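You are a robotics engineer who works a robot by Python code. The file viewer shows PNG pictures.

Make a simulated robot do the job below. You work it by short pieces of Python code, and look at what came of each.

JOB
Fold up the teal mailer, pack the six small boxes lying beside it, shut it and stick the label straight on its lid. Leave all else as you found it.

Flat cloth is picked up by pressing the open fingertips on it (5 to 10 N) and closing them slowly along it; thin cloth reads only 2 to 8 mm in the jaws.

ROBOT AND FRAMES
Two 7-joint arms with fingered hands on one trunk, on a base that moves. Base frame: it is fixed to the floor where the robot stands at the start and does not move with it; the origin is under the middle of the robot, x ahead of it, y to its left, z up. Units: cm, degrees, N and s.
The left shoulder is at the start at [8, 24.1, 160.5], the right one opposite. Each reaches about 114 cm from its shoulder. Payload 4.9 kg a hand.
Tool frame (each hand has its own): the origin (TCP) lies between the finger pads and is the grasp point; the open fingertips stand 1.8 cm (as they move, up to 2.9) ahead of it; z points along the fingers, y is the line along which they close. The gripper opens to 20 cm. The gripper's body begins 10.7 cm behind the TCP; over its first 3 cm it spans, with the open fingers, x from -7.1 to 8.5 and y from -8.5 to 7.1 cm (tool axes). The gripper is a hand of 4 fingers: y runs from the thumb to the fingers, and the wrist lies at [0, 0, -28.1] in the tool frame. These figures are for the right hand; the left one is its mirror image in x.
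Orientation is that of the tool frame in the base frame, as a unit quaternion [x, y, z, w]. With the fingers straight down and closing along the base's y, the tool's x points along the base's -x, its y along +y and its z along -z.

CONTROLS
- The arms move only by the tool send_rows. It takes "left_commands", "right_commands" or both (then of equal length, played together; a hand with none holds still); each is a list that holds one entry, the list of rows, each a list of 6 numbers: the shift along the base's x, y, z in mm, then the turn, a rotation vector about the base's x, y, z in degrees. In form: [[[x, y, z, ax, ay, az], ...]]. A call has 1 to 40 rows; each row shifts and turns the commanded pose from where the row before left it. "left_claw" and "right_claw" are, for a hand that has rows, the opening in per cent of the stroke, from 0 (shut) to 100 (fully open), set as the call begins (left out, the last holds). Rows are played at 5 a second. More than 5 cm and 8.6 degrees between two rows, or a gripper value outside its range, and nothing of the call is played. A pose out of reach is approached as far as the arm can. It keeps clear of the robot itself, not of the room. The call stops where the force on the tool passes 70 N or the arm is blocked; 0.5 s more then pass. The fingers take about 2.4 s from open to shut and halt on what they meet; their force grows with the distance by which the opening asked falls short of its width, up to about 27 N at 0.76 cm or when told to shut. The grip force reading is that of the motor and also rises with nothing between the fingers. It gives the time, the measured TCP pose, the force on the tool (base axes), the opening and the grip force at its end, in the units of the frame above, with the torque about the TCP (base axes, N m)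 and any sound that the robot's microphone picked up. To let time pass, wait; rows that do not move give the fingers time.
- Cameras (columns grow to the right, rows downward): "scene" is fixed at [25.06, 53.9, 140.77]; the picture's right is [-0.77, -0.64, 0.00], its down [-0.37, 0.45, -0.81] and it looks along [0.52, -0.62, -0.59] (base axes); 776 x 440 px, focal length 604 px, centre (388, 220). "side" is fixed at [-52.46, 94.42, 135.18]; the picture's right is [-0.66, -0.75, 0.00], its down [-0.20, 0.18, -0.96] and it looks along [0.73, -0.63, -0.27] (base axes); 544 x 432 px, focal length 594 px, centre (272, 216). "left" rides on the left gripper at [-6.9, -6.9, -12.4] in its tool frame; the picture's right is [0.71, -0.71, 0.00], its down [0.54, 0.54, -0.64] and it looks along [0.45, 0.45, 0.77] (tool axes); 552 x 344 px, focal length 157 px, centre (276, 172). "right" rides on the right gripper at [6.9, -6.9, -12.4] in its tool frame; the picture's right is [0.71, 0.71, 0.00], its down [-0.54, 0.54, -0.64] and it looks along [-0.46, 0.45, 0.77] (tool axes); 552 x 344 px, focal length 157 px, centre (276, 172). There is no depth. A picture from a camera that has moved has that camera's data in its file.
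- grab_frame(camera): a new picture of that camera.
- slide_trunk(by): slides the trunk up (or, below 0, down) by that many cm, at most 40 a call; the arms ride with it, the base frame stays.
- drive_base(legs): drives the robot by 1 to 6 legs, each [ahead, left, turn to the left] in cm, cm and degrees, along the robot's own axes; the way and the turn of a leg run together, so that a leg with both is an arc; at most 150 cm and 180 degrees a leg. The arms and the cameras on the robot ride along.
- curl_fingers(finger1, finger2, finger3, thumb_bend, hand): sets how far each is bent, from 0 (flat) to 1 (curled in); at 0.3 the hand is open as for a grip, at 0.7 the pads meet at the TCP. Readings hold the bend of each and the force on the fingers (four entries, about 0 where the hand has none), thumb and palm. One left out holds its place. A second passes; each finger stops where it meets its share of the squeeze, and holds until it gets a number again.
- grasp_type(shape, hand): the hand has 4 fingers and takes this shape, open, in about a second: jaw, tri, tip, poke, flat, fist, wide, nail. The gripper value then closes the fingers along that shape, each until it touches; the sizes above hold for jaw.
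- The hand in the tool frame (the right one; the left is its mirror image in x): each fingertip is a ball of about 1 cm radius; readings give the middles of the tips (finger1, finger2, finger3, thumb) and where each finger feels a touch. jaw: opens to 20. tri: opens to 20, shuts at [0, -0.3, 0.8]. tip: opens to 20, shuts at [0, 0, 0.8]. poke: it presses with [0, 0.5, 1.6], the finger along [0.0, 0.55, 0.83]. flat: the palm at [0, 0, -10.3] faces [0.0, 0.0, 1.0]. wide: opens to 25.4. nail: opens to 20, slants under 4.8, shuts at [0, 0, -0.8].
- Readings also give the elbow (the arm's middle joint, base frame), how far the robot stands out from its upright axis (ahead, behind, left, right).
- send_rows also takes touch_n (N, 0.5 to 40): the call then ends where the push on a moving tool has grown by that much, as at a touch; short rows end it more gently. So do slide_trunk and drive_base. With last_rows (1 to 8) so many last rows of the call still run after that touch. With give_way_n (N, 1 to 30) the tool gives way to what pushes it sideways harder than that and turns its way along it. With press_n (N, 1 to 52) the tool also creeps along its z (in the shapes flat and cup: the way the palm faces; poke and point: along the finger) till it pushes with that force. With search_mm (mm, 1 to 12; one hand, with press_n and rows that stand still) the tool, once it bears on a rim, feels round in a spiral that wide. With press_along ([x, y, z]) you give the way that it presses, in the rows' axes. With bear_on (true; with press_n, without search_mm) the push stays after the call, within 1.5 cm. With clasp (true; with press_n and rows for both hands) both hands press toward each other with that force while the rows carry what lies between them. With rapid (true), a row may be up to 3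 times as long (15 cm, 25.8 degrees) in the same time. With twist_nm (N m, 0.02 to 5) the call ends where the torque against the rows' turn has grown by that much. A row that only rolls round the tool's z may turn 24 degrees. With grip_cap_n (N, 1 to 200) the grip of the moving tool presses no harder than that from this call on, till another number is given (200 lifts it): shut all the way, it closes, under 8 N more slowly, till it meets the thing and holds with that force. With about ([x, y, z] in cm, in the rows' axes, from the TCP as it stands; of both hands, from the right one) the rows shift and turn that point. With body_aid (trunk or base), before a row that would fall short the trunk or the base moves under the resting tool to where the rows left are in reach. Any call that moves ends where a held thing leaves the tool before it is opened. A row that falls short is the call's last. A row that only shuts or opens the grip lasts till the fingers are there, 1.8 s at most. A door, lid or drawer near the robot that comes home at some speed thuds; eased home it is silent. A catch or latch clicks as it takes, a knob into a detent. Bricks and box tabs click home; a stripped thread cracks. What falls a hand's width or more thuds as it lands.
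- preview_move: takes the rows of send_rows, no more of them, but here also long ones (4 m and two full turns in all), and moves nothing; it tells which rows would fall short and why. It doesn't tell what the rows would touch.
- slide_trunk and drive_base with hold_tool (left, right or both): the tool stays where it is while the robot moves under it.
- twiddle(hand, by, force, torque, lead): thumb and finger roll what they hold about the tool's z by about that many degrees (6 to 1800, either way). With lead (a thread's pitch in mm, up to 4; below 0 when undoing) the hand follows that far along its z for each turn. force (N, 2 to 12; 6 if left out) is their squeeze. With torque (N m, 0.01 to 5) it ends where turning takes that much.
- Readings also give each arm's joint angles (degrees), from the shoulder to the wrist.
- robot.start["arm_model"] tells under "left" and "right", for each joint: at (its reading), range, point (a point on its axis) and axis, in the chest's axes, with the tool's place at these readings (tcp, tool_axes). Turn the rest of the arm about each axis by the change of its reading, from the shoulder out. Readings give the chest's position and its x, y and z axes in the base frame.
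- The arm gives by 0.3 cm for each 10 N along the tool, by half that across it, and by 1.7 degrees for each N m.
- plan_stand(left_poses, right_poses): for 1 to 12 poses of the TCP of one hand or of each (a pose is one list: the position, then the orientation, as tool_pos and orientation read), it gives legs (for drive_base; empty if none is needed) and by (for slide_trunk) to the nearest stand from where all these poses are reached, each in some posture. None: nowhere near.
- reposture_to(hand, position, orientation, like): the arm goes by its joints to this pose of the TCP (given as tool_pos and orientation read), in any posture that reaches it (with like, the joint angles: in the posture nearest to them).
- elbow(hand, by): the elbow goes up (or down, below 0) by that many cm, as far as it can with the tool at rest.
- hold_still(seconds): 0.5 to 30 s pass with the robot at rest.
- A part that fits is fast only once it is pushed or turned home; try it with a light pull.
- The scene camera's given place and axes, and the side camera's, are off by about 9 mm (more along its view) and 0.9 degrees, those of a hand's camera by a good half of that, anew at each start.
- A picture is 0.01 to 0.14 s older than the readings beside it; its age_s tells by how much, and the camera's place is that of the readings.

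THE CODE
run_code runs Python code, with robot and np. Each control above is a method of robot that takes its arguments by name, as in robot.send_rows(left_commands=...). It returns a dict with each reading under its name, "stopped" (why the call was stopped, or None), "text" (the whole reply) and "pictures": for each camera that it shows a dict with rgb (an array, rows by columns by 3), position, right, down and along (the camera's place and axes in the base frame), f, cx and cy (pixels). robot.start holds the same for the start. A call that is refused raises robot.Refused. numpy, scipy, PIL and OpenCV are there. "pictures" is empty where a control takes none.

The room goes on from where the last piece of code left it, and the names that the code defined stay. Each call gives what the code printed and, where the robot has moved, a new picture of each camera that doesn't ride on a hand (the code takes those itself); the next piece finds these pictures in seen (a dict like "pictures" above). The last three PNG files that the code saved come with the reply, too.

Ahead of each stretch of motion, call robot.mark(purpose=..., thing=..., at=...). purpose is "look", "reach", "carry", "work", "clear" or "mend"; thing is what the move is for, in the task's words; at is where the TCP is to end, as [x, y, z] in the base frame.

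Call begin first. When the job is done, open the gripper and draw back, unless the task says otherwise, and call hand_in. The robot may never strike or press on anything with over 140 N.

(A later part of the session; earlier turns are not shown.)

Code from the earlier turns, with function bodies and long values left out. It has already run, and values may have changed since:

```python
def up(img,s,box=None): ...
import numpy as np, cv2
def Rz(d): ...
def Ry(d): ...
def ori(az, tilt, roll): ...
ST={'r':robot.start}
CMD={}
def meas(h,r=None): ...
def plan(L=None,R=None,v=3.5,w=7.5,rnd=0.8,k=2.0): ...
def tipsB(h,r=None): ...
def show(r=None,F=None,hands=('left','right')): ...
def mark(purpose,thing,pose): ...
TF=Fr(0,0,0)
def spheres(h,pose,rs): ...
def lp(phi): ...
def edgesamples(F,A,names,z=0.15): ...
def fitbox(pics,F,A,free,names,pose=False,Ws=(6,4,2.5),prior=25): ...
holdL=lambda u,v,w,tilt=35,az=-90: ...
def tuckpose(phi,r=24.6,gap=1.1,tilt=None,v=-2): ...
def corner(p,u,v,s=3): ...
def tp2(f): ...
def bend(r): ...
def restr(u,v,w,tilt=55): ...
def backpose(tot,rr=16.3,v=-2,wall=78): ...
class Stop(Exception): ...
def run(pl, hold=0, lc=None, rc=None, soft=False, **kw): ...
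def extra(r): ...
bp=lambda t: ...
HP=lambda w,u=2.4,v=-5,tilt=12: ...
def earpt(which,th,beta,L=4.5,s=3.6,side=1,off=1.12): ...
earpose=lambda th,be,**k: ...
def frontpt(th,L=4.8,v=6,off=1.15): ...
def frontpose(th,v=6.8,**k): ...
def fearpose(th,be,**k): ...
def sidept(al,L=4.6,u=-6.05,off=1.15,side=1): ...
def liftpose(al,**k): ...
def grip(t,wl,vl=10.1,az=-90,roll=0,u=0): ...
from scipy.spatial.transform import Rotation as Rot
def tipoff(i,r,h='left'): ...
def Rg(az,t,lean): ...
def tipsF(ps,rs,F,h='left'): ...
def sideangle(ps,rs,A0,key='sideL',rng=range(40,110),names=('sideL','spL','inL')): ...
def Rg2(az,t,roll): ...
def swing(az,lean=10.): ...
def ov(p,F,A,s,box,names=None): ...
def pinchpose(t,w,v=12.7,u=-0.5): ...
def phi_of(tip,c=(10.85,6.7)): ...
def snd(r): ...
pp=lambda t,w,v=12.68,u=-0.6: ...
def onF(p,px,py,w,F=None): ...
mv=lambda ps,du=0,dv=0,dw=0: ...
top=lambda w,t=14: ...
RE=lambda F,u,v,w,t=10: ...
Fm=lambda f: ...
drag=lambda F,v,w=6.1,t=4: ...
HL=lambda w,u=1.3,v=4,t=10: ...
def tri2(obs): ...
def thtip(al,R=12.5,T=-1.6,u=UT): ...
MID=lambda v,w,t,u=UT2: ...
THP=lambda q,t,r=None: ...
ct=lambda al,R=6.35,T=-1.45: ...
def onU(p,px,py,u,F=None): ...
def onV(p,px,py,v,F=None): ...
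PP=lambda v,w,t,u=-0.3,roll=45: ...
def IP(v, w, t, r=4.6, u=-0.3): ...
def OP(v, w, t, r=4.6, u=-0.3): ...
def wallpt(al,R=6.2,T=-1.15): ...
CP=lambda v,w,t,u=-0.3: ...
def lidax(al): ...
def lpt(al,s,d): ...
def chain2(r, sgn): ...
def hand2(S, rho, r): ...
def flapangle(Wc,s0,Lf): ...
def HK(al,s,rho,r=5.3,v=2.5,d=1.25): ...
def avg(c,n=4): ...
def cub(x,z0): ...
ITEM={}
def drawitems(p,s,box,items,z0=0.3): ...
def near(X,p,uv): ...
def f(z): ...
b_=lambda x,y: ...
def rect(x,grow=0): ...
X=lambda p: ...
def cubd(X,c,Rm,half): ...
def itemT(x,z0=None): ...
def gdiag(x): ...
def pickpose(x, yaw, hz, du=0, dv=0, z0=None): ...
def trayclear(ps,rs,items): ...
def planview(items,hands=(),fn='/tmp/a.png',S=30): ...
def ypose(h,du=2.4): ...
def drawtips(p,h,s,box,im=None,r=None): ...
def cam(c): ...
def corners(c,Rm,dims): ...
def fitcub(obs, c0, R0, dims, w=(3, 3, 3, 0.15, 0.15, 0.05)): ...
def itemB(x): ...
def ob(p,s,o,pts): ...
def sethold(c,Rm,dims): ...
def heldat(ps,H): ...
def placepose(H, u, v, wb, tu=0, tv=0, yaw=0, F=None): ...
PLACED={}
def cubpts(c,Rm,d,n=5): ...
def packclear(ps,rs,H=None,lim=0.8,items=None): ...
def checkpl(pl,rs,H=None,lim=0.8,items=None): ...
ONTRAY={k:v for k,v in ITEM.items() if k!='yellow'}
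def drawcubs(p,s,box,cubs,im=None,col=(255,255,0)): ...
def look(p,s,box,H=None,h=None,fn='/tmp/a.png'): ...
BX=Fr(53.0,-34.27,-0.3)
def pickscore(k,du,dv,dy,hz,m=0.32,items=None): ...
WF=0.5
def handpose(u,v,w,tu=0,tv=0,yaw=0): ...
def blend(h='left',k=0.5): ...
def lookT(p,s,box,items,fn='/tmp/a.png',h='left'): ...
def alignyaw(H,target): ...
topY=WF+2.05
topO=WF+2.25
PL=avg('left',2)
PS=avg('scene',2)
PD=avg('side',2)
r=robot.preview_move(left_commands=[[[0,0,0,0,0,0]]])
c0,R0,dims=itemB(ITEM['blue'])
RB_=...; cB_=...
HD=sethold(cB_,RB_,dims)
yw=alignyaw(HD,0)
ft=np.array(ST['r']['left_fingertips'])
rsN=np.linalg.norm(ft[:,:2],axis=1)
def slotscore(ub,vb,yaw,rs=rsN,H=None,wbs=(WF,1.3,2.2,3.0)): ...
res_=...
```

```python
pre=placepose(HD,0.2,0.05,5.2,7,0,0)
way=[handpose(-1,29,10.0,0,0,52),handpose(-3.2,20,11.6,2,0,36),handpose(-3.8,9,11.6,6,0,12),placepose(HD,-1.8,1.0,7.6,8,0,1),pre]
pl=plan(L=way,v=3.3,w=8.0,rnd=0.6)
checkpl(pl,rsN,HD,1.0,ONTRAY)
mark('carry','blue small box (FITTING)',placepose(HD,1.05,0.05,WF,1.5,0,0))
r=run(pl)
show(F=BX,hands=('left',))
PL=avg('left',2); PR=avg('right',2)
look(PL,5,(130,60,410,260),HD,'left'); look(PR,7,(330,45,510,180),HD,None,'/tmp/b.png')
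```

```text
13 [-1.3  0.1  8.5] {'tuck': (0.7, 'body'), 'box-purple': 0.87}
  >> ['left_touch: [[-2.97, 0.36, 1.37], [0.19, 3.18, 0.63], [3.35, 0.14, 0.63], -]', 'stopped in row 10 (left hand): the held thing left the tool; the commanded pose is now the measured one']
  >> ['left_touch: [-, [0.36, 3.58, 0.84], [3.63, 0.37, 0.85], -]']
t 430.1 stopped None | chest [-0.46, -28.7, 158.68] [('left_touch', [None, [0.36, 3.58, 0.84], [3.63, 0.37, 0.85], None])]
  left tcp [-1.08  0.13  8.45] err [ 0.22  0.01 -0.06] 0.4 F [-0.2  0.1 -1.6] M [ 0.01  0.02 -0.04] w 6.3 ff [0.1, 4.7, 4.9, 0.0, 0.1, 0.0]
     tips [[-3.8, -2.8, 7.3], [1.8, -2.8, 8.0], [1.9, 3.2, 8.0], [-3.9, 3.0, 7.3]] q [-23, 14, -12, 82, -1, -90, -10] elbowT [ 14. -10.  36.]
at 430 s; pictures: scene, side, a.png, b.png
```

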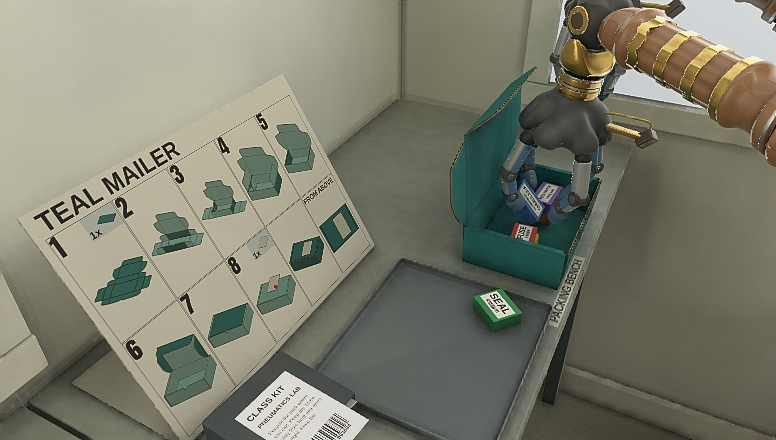

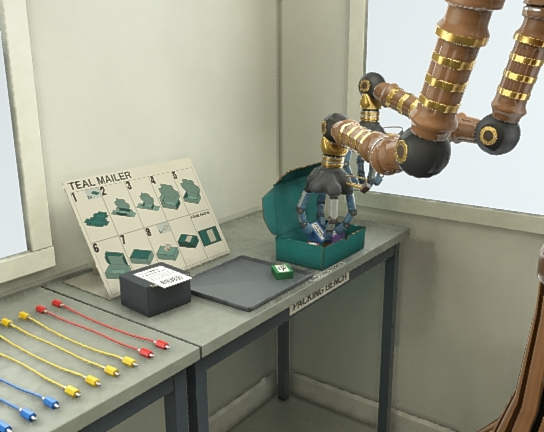

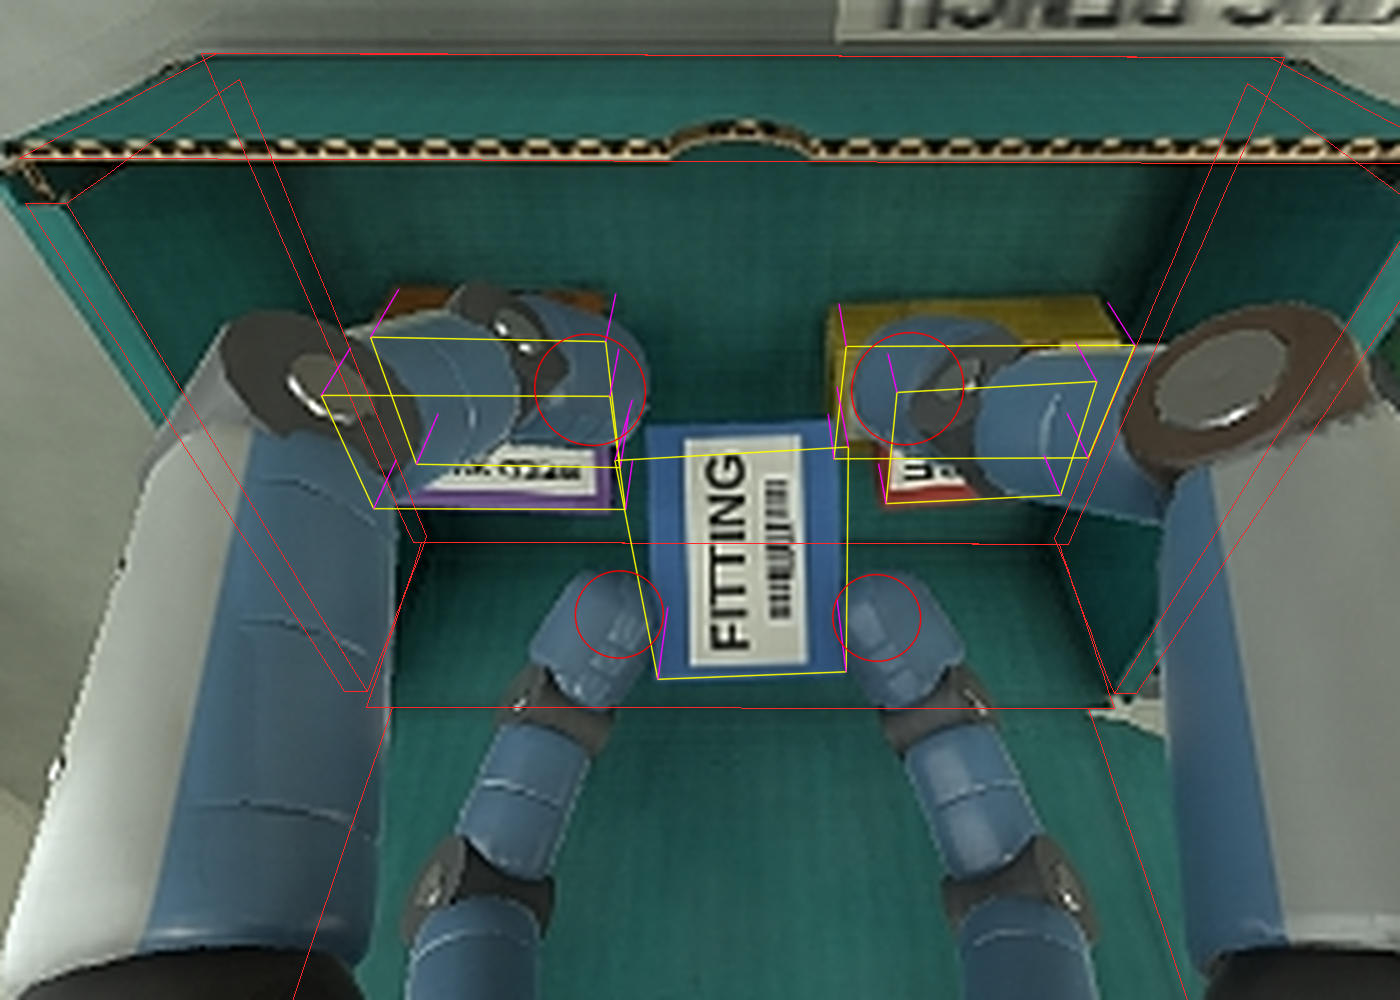

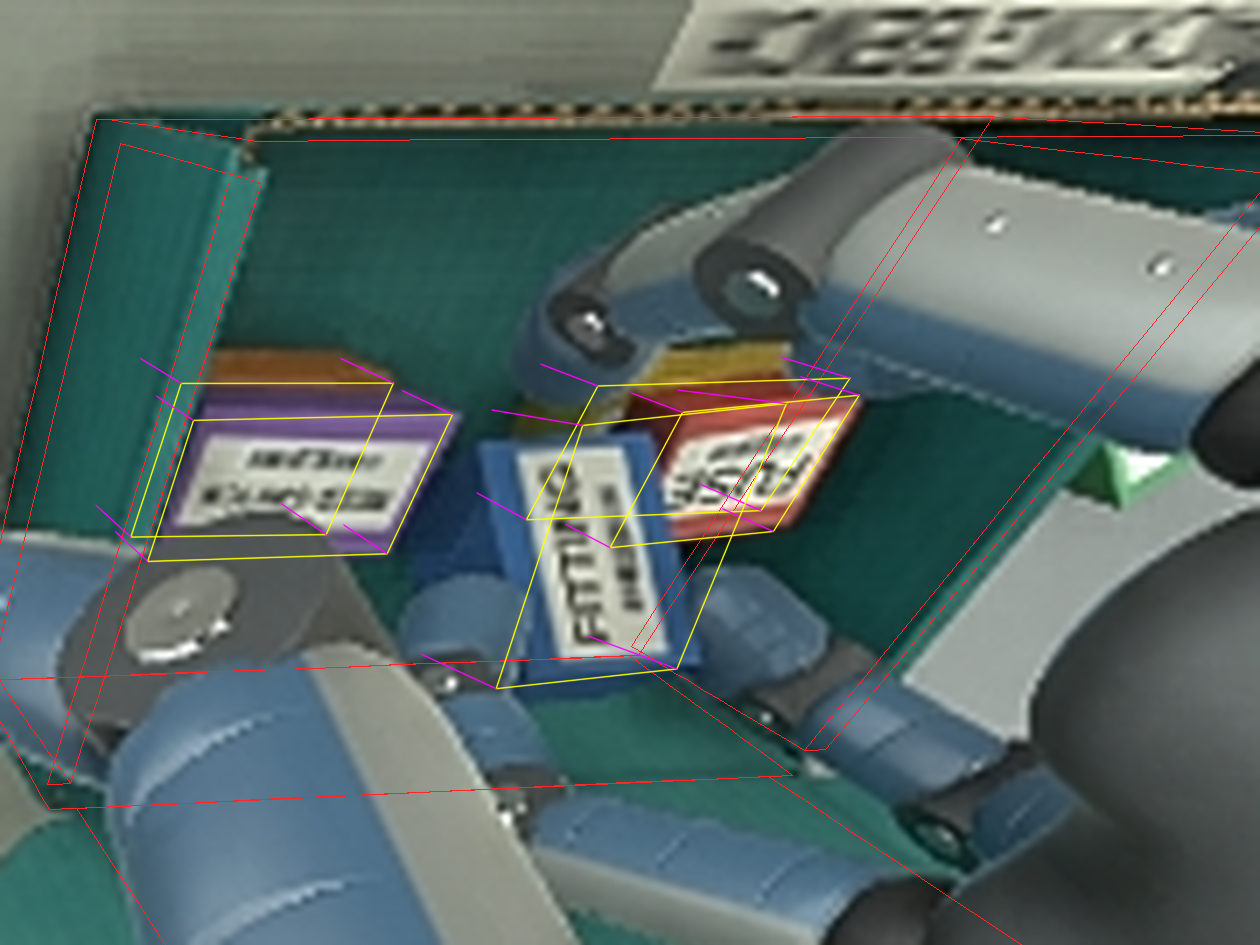

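```python
c_,R_=heldat(meas('left'),HD)
piv=tipsB('left')[[1,2]].mean(0); Rp=BX.R@Ry(-40)@BX.R.T
cS,RS=fitcub(ob(PR,7,(330,45),[(479,443),(652,432),(701,662)])+ob(PL,5,(130,60),[(646,425),(824,419),(657,680),(846,672)]),piv+Rp@(c_-piv),Rp@R_,dims,w=(1,1,1,0.05,0.02,0.05))
print(BX.inv(cS).round(2),Rot.from_matrix(BX.R.T@RS).as_euler('ZYX',degrees=True).round(1))
for k,v in corners(cS,RS,dims).items(): print(k,BX.inv(v).round(2))
print('pivot',BX.inv(piv).round(2),'in box',((piv-cS)@RS).round(2))
HS_=sethold(cS,RS,dims)
look(PR,7,(330,45,510,180),HS_,None,'/tmp/b.png'); PS=cam('scene'); look(PS,8,(470,140,620,260),HS_,'left','/tmp/a.png')
```

```text
fitcub shift [ 0.11  0.15 -0.25 -0.27  5.88 -1.  ] rms 0.71 [(-1, -1, 1), (-1, 1, 1), (1, 1, 1), (-1, -1, 1), (-1, 1, -1), (1, -1, 1), (1, 1, 1)]
[1.55 0.19 6.05] [  4.5 -44.   -2.1]
(1, 1, 1) [2.66 2.55 9.01]
(1, 1, -1) [4.49 2.6  7.12]
(1, -1, 1) [ 2.9  -1.89  9.13]
(1, -1, -1) [ 4.73 -1.84  7.24]
(-1, 1, 1) [-1.62  2.22  4.87]
(-1, 1, -1) [0.21 2.26 2.98]
(-1, -1, 1) [-1.38 -2.22  4.99]
(-1, -1, -1) [ 0.45 -2.18  3.1 ]
pivot [1.83 0.2  8.01] in box [ 1.56 -0.05  1.22]
at 430 s; pictures: b.png, a.png
```

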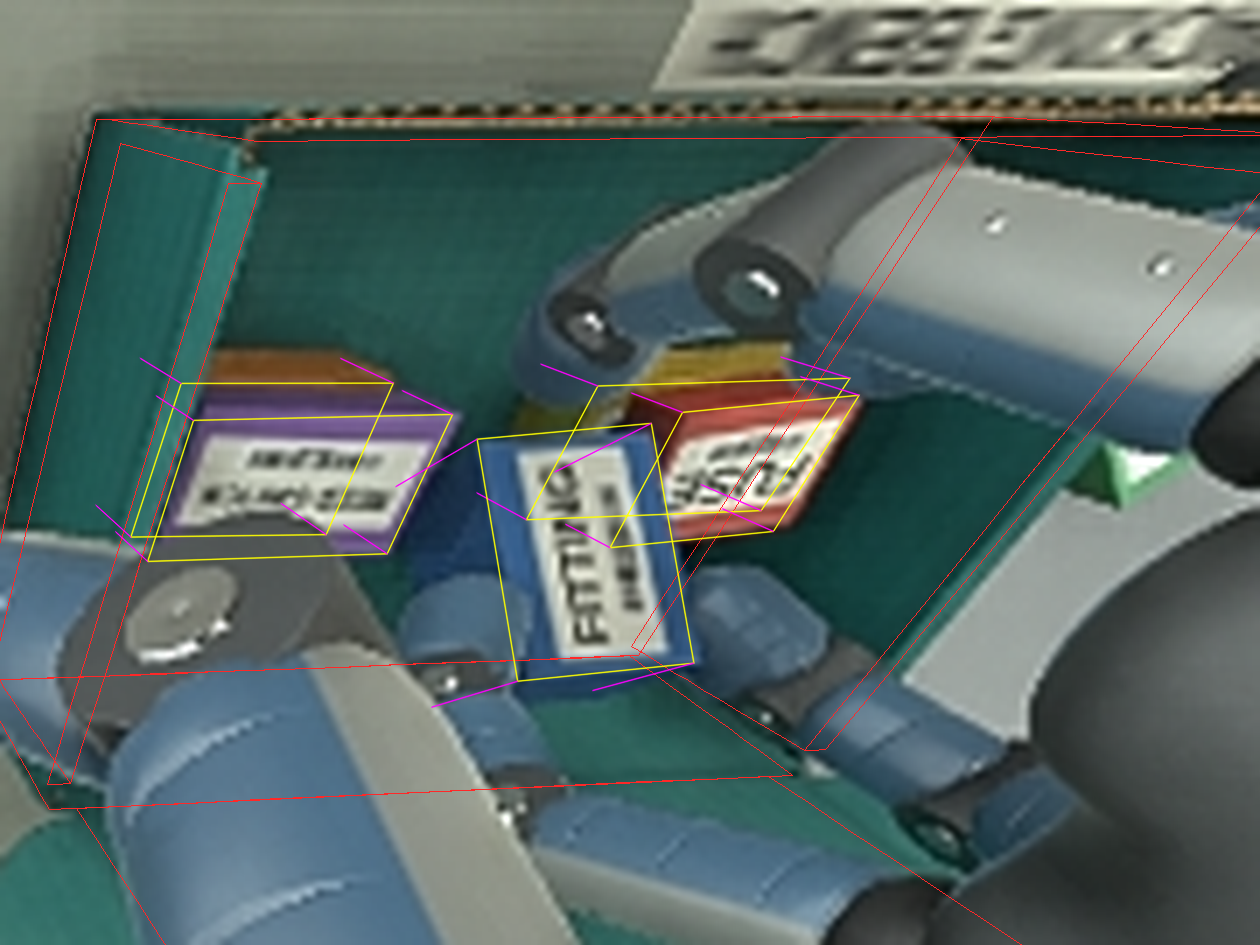

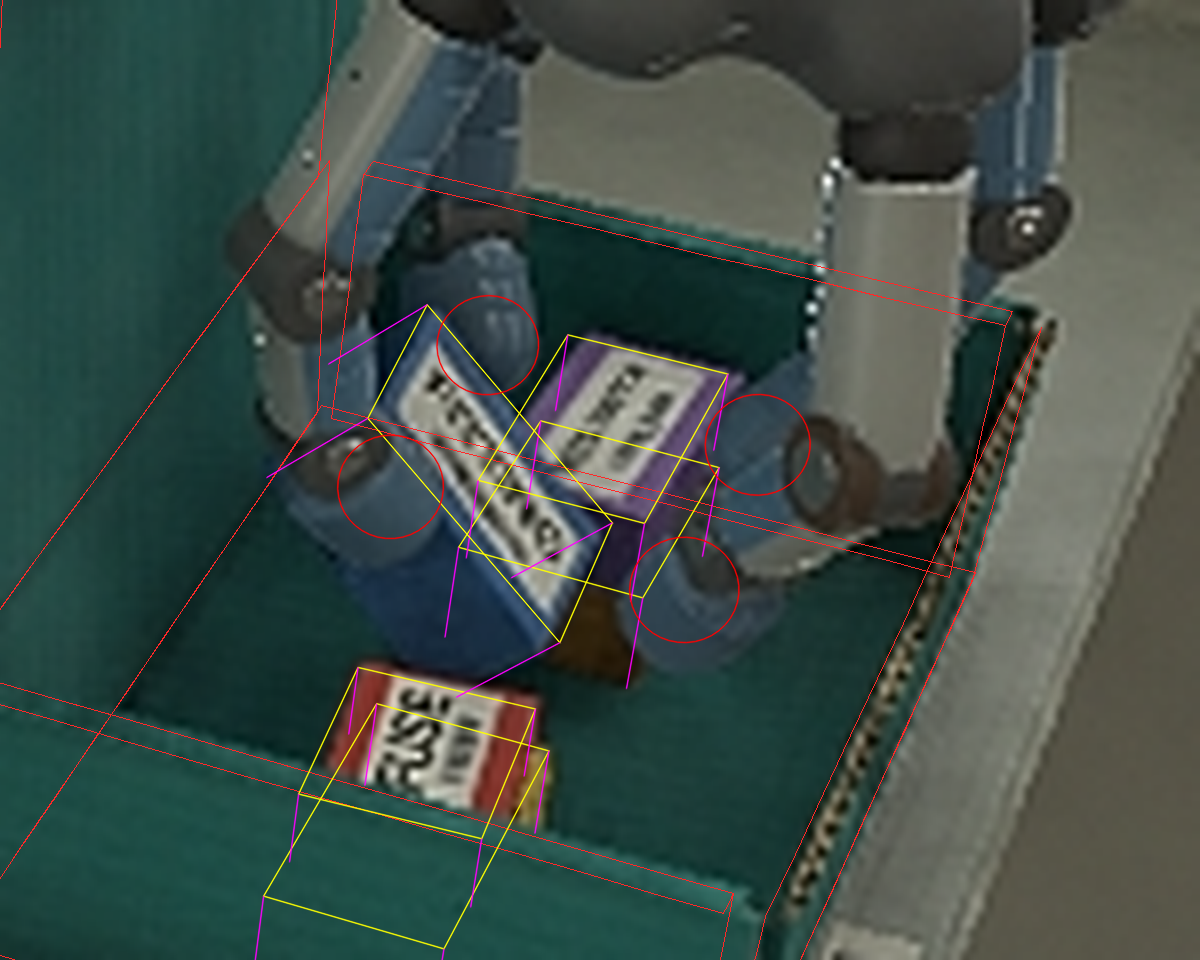

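```python
blend('left',0.6)
pv=meas('left')[1].T@(piv-meas('left')[0])
def pivpose(u,v,w,tu,yaw=-1.5):
    R=BX.R@Ry(-tu)@Rz(yaw)@ori(0,0,135); return BX.p([u,v,w])-R@pv,R
way=[pivpose(2.2,0.05,6.4,6),pivpose(2.3,0.05,5.5,5),pivpose(2.85,0.05,5.1,4),pivpose(2.8,0.05,4.2,3),pivpose(2.65,0.05,3.05,1.5)]
pl=plan(L=way,v=0.6,w=2,rnd=0.5,k=1)
rsN=np.linalg.norm(np.array(ST['r']['left_fingertips'])[:,:2],axis=1)
checkpl(pl,rsN,None,0.5)
mark('carry','blue small box (FITTING)',way[-1])
r=run(pl,hold=2,touch_n=9)
show(F=BX,hands=('left',))
PL=avg('left',2); PR=avg('right',2); PS=cam('scene')
look(PL,5,(130,60,410,260),HD,'left'); look(PR,7,(330,45,510,180),HD,None,'/tmp/b.png'); up(PS['rgb'],8,(470,140,620,260)).save('/tmp/c.png')
```

```text
3 [-0.7  0.1  6.5] {'purple': (0.41, 'f2tip')}
4 [-0.5  0.1  6. ] {'purple': (0.05, 'f2tip')}
5 [-0.2  0.1  5.7] {'red': (0.49, 'thtip'), 'purple': (0.14, 'f2tip')}
6 [-0.1  0.1  5.2] {'red': (0.33, 'thtip'), 'purple': (0.09, 'f1tip')}
7 [-0.1  0.1  4.7] {'red': (0.38, 'thtip'), 'orange': (0.44, 'f1tip'), 'purple': (0.11, 'f2tip')}
8 [-0.2  0.1  4.1] {'yellow': (0.32, 'thtip'), 'red': (0.38, 'f3tip'), 'orange': (0.11, 'f2tip'), 'purple': (0.04, 'f2tip')}
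9 [-0.2  0.1  3.8] {'yellow': (0.24, 'thtip'), 'red': (0.34, 'f3tip'), 'orange': (-0.11, 'f2tip'), 'purple': (-0.01, 'f2tip')}
  >> ['left_mean force: [0.67, 0.27, 0.84]', 'left_touch: [-, [0.43, 3.54, 0.73], [3.56, 0.39, 0.82], -]', 'right_mean force: [0.34, 0.05, 0.18]']
t 433.9 stopped None | chest [-0.44, -28.7, 158.68] [('left_touch', [None, [0.43, 3.54, 0.73], [3.56, 0.39, 0.82], None])]
  left tcp [-0.17  0.09  3.64] err [ 0.04  0.01 -0.12] 0.3 F [ 1.3 -0.6  1.7] M [-0.04  0.03 -0.01] w 6.24 ff [0.0, 7.9, 7.8, 0.0, 0.0, 0.0]
     tips [[-3.1, -2.7, 2.7], [2.7, -2.8, 2.8], [2.7, 2.8, 3.0], [-3.0, 3.1, 2.8]] q [-23, 18, -12, 70, 2, -86, -13] elbowT [ 17. -12.  38.]
at 434 s; pictures: scene, side, a.png, b.png, c.png
```

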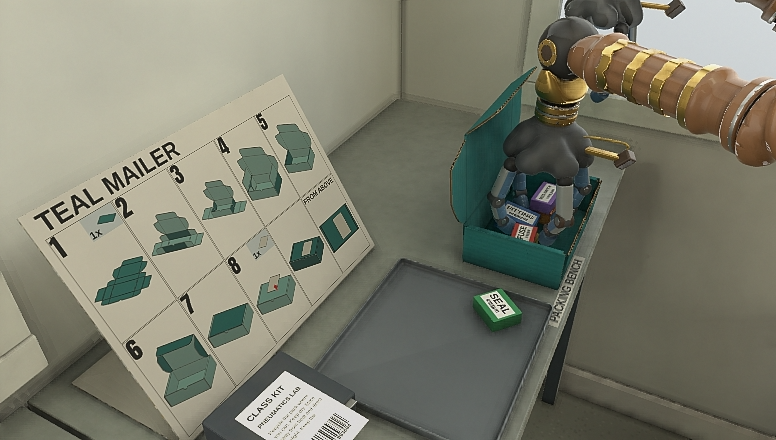

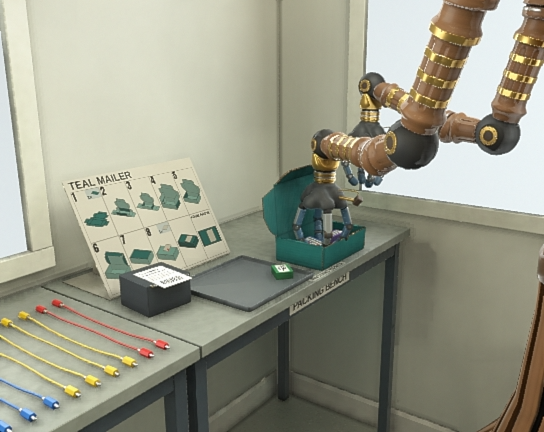

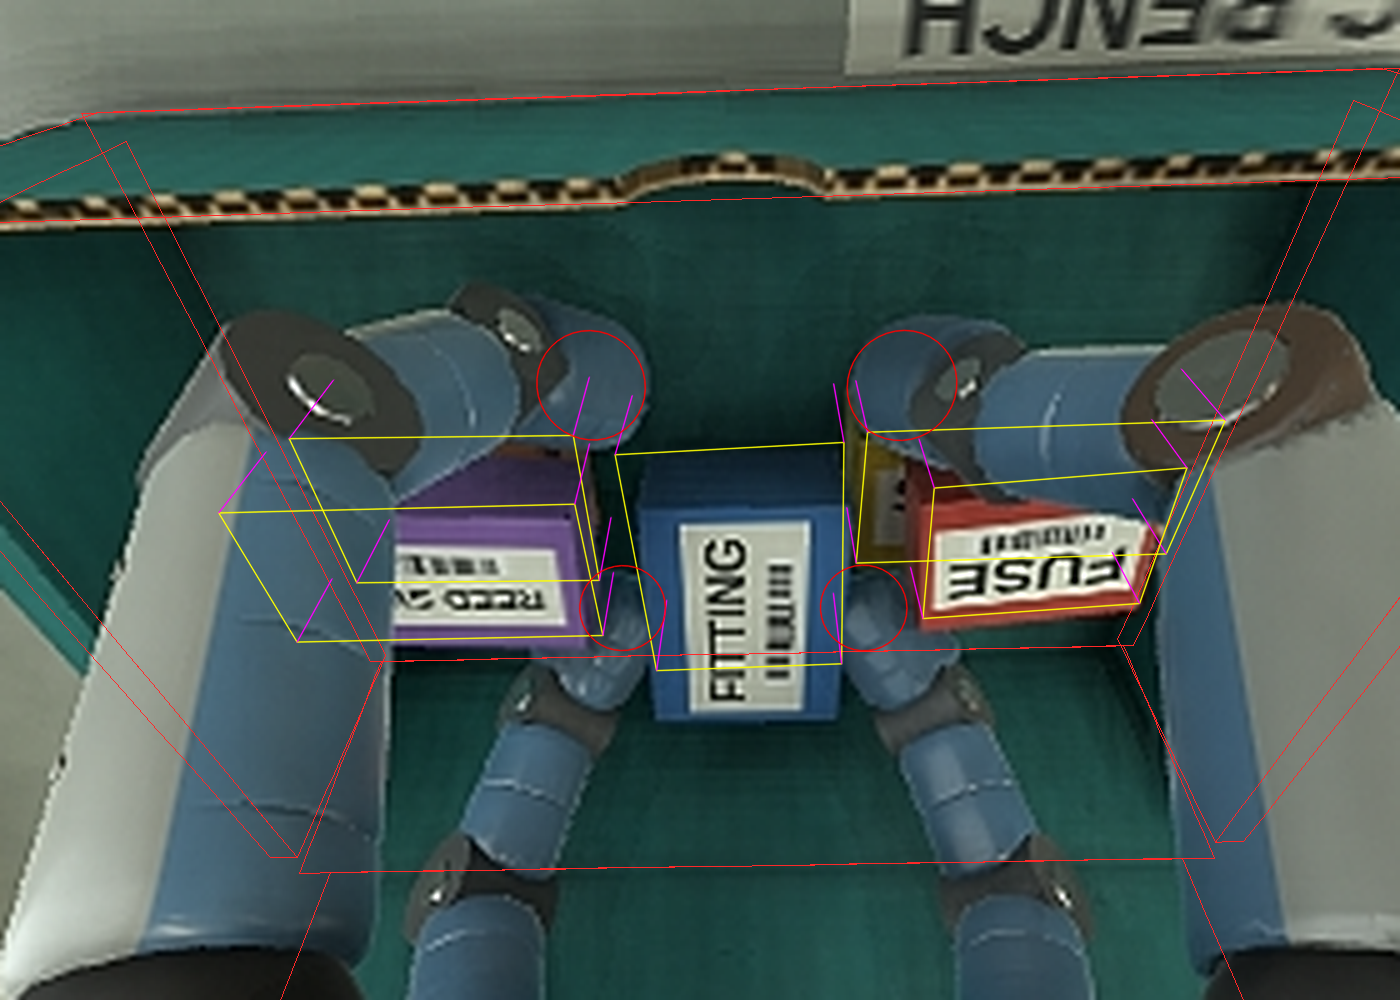

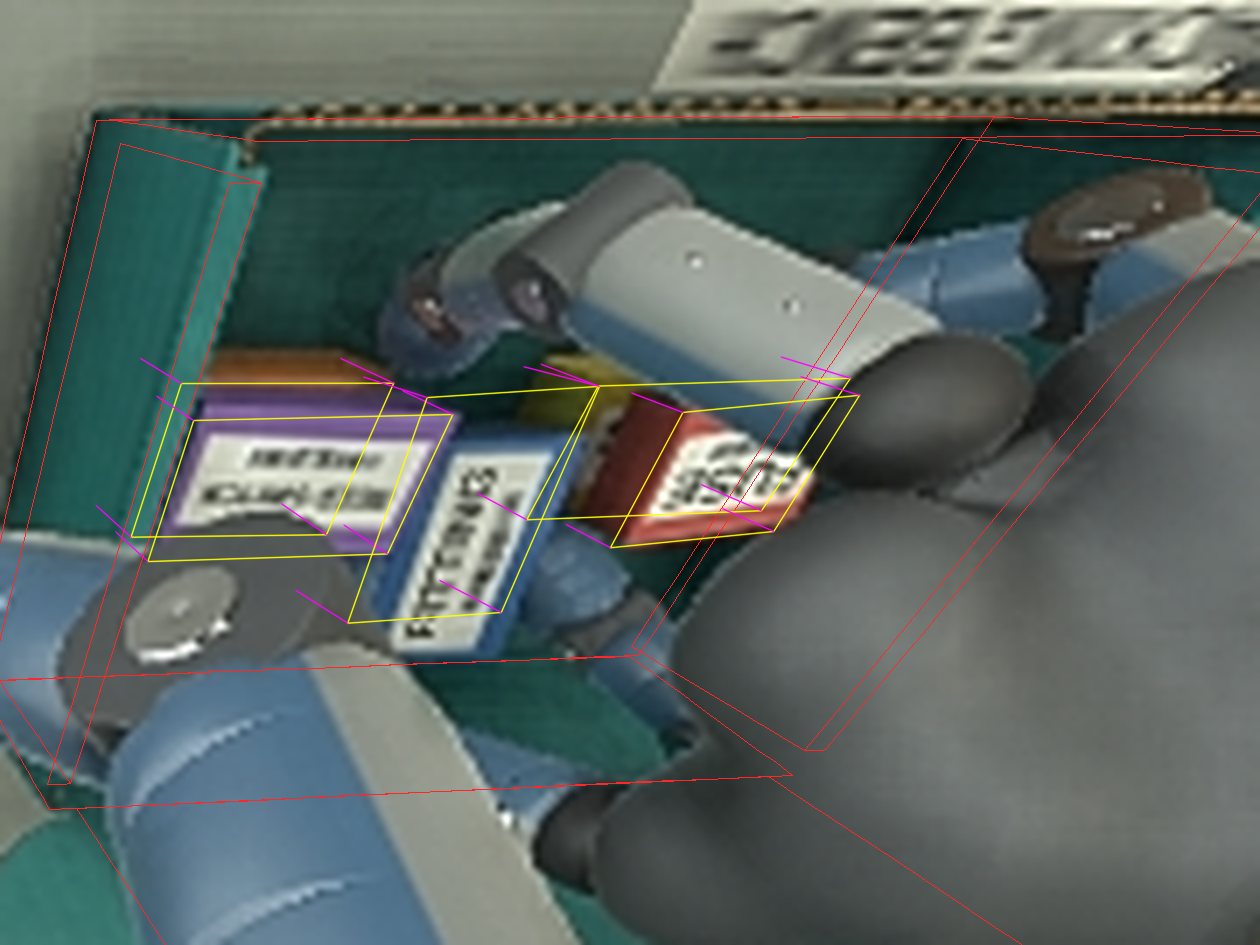

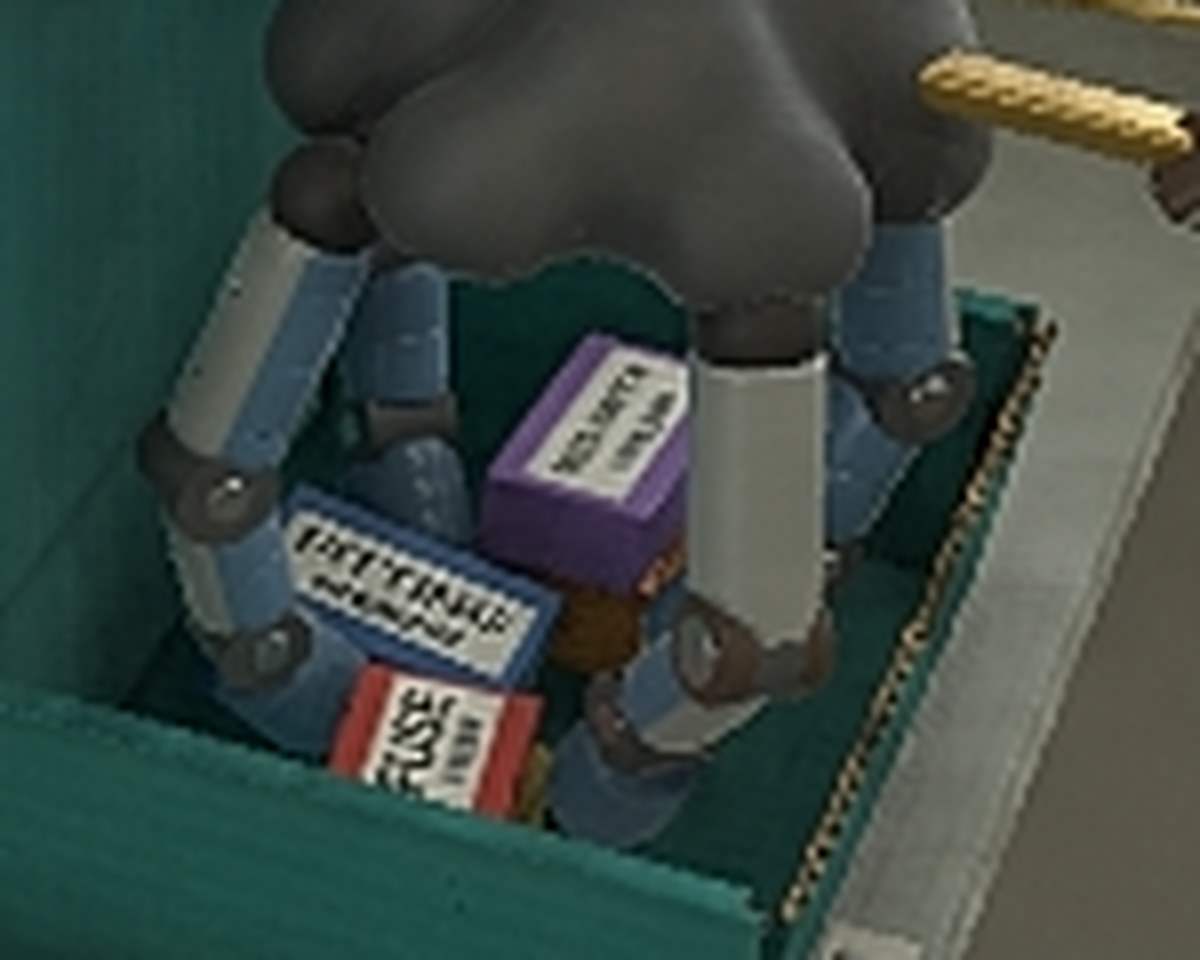

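```python
cS,RS=fitcub(ob(PR,7,(330,45),[(585,432),(501,655)])+ob(PL,5,(130,60),[(641,508),(843,501),(656,720),(838,718)])+ob(PS,8,(470,140),[(299,487),(561,593)]),BX.p([2.3,0.1,2.2]),BX.R@Ry(-8),dims,w=(1,1,1,0.05,0.02,0.05))
print(BX.inv(cS).round(2),Rot.from_matrix(BX.R.T@RS).as_euler('ZYX',degrees=True).round(1))
for k,v in corners(cS,RS,dims).items(): print(k,BX.inv(v).round(2))
x=ITEM['green']
for du in (-1.4,-1.8,-2.2,-2.6): print(du,trayclear(pickpose(x,x[2],1.35,du),4.7,ONTRAY),packclear(pickpose(x,x[2],1.35,du),4.7,None,2))
```

```text
fitcub shift [ 0.16  0.04  0.22  3.06 -1.21  1.23] rms 0.89 [(-1, 1, 1), (1, 1, 1), (-1, -1, 1), (-1, 1, 1), (1, -1, 1), (1, 1, 1), (1, -1, 1), (-1, -1, 1)]
[2.46 0.11 2.42] [ 0.8 -9.8  2.8]
(1, 1, 1) [5.13 2.31 4.33]
(1, 1, -1) [5.58 2.44 1.74]
(1, -1, 1) [ 5.23 -2.13  4.12]
(1, -1, -1) [ 5.68 -2.    1.53]
(-1, 1, 1) [-0.75  2.22  3.32]
(-1, 1, -1) [-0.3   2.36  0.73]
(-1, -1, 1) [-0.65 -2.22  3.1 ]
(-1, -1, -1) [-0.2  -2.08  0.52]
-1.4 {'green': (0.1, 'f3tip'), 'rim': (-0.22, 'f2tip')} {'spL': (1.6, 'f2mid')}
-1.8 {'green': (0.1, 'f3tip'), 'rim': (-0.24, 'f1tip')} {'spL': (1.9, 'f2mid')}
-2.2 {'green': (0.1, 'f3tip'), 'rim': (-0.31, 'f1tip')} {}
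-2.6 {'green': (0.1, 'f3tip'), 'rim': (-0.31, 'f1tip')} {}
at 434 s; pictures: none, as the robot has not moved
```

```python
tg=mv(CMD['left'],0,0,-0.55)
r=run(plan(L=[tg],v=0.3,k=0.5),hold=2)
print(r['left_finger forces'])
PLACED['blue']=(BX.p([2.6,0.1,WF+1.31]),BX.R@Rz(1),np.array(ITEM['blue'][3:6]))
x=ITEM['green']
gg=pickpose(x,x[2],1.35,0,3.1); gh=pickpose(x,x[2],4.0,0,3.1)
print(trayclear(gg,5.5,ONTRAY),packclear(gg,5.5,None,2.5))
cur=BX.inv(CMD['left'][0])
way=[handpose(-0.25,cur[1],5.0,2,0,-1.5),handpose(-0.5,cur[1],6.6,5,0,-1.5),handpose(-1.8,cur[1]+0.5,8.7,8,0,-2),handpose(-3.4,cur[1]+3.5,10.5,8,0,-5),handpose(-3.6,15,10.8,4,0,-22),handpose(-1.2,22,9.8,0,0,-35),gh]
pl=plan(L=way,v=3.0,w=8.2,rnd=0.5)
checkpl(pl,4.7,None,1.0,ONTRAY)
PS=cam('scene'); look(PS,8,(470,140,620,260),None,'left','/tmp/a.png')
```

```text
>> ['left_mean force: [-0.03, -0.02, 0.38]', 'left_touch: [-, [0.42, 3.62, 0.77], [3.63, 0.34, 0.76], -]', 'right_mean force: [-0.3, 0.12, -0.34]']
[0.0, 8.0, 7.9, 0.0, 0.0, 0.0]
{'green': (0.16, 'f2tip'), 'rim': (0.25, 'f2tip')} {}
0 [-0.3  0.1  4.4] {'yellow': (0.86, 'thtip'), 'red': (0.44, 'f3tip'), 'orange': (0.49, 'f2tip'), 'purple': (0.42, 'f2tip'), 'blue': (0.13, 'f3tip')}
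1 [-0.7  0.2  6.6] {'purple': (0.72, 'f2tip')}
at 435 s; pictures: scene, side, a.png
```

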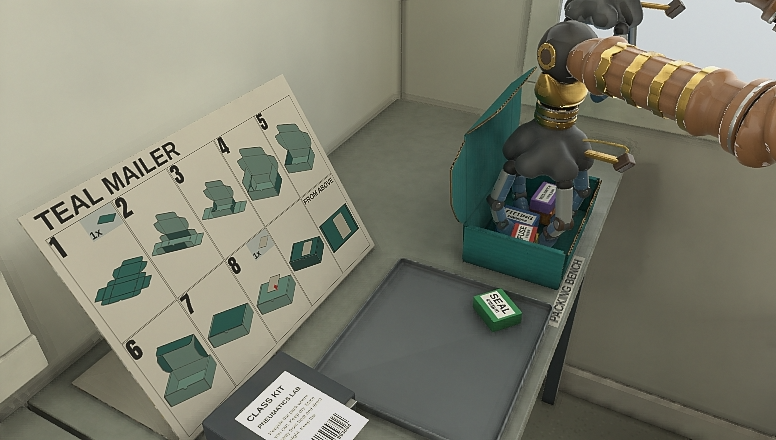

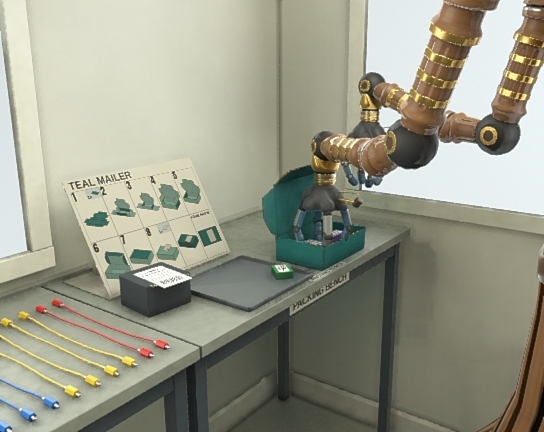

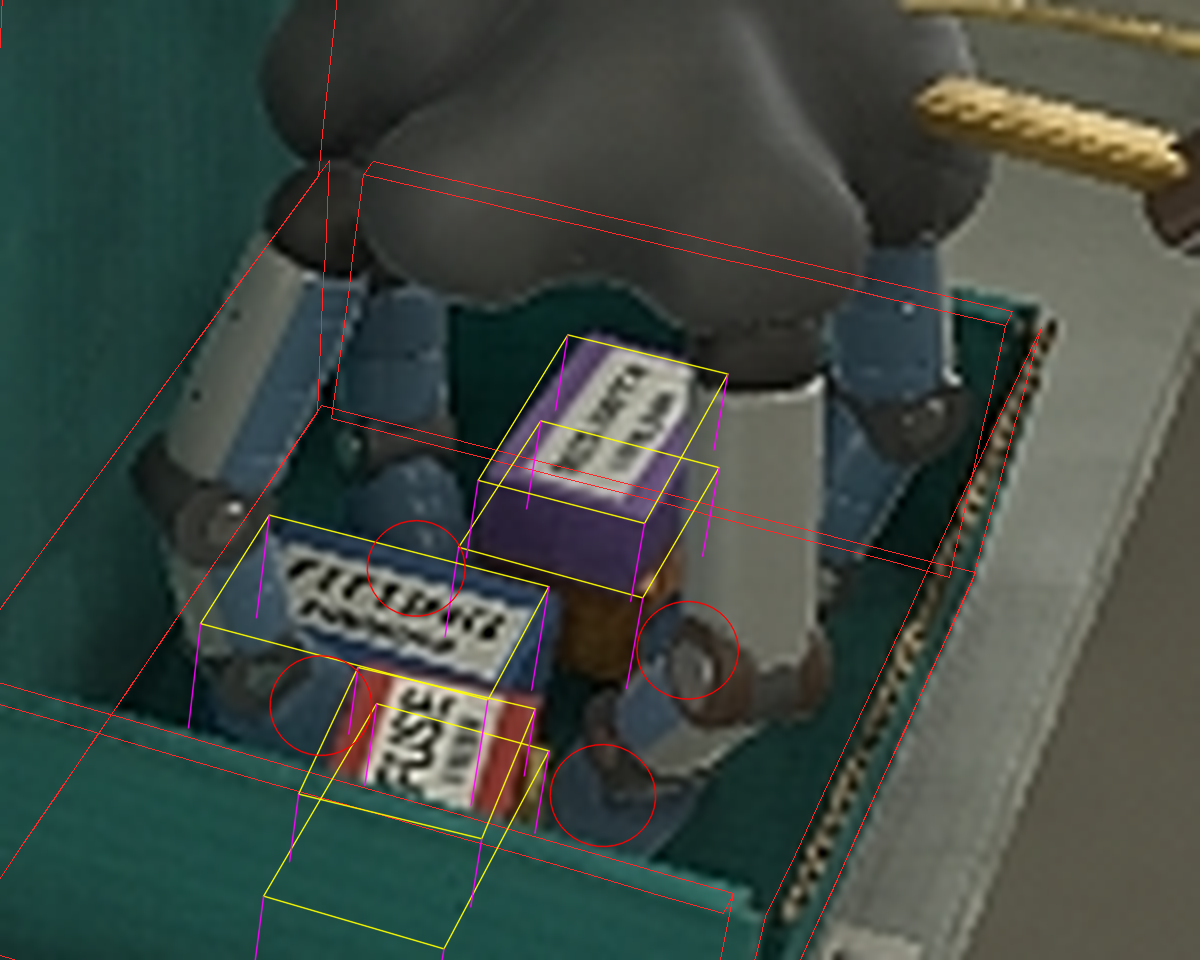

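```python
mark('clear','blue small box (FITTING)',way[3])
r=run({'left':[CMD['left']]},lc=37); print(r['left_finger forces'],r['left_grip_width'])
mark('reach','green small box (SEAL)',gh)
r=run(pl)
show(F=TF,hands=('left',))
PL=avg('left',3); PR=avg('right',2); PS=avg('scene',2)
lookT(PL,6,(130,70,380,240),ONTRAY); look(PR,7,(330,45,510,180),None,None,'/tmp/b.png')
```

```text
>> ['left_mean force: [-0.22, -0.19, -0.28]', 'left_touch: [-, [0.81, 4.07, 0.69], [4.07, 0.92, 0.68], -]', 'right_mean force: [0.02, -0.14, 0.24]']
[0.1, 2.3, 2.4, 0.0, 0.0, 0.0] 7.58
t 438.9 stopped None | chest [-0.31, -28.45, 158.75] []
  left tcp [ 53.58 -10.74   5.44] err [-0.09  0.14 -0.05] 0.3 F [ 0.8 -0.6 -0.6] M [ 0.02 -0.02 -0.02] w 7.41 ff [0.0, 0.0, 0.1, 0.0, 0.1, 0.0]
     tips [[48.9, -11.1, 4.6], [53.9, -15.4, 4.6], [58.3, -10.3, 4.6], [53.1, -6.0, 4.6]] q [-4, 9, -4, 84, 1, -94, -77] elbowT [13. -5. 36.]
at 439 s; pictures: scene, side, a.png, b.png
```

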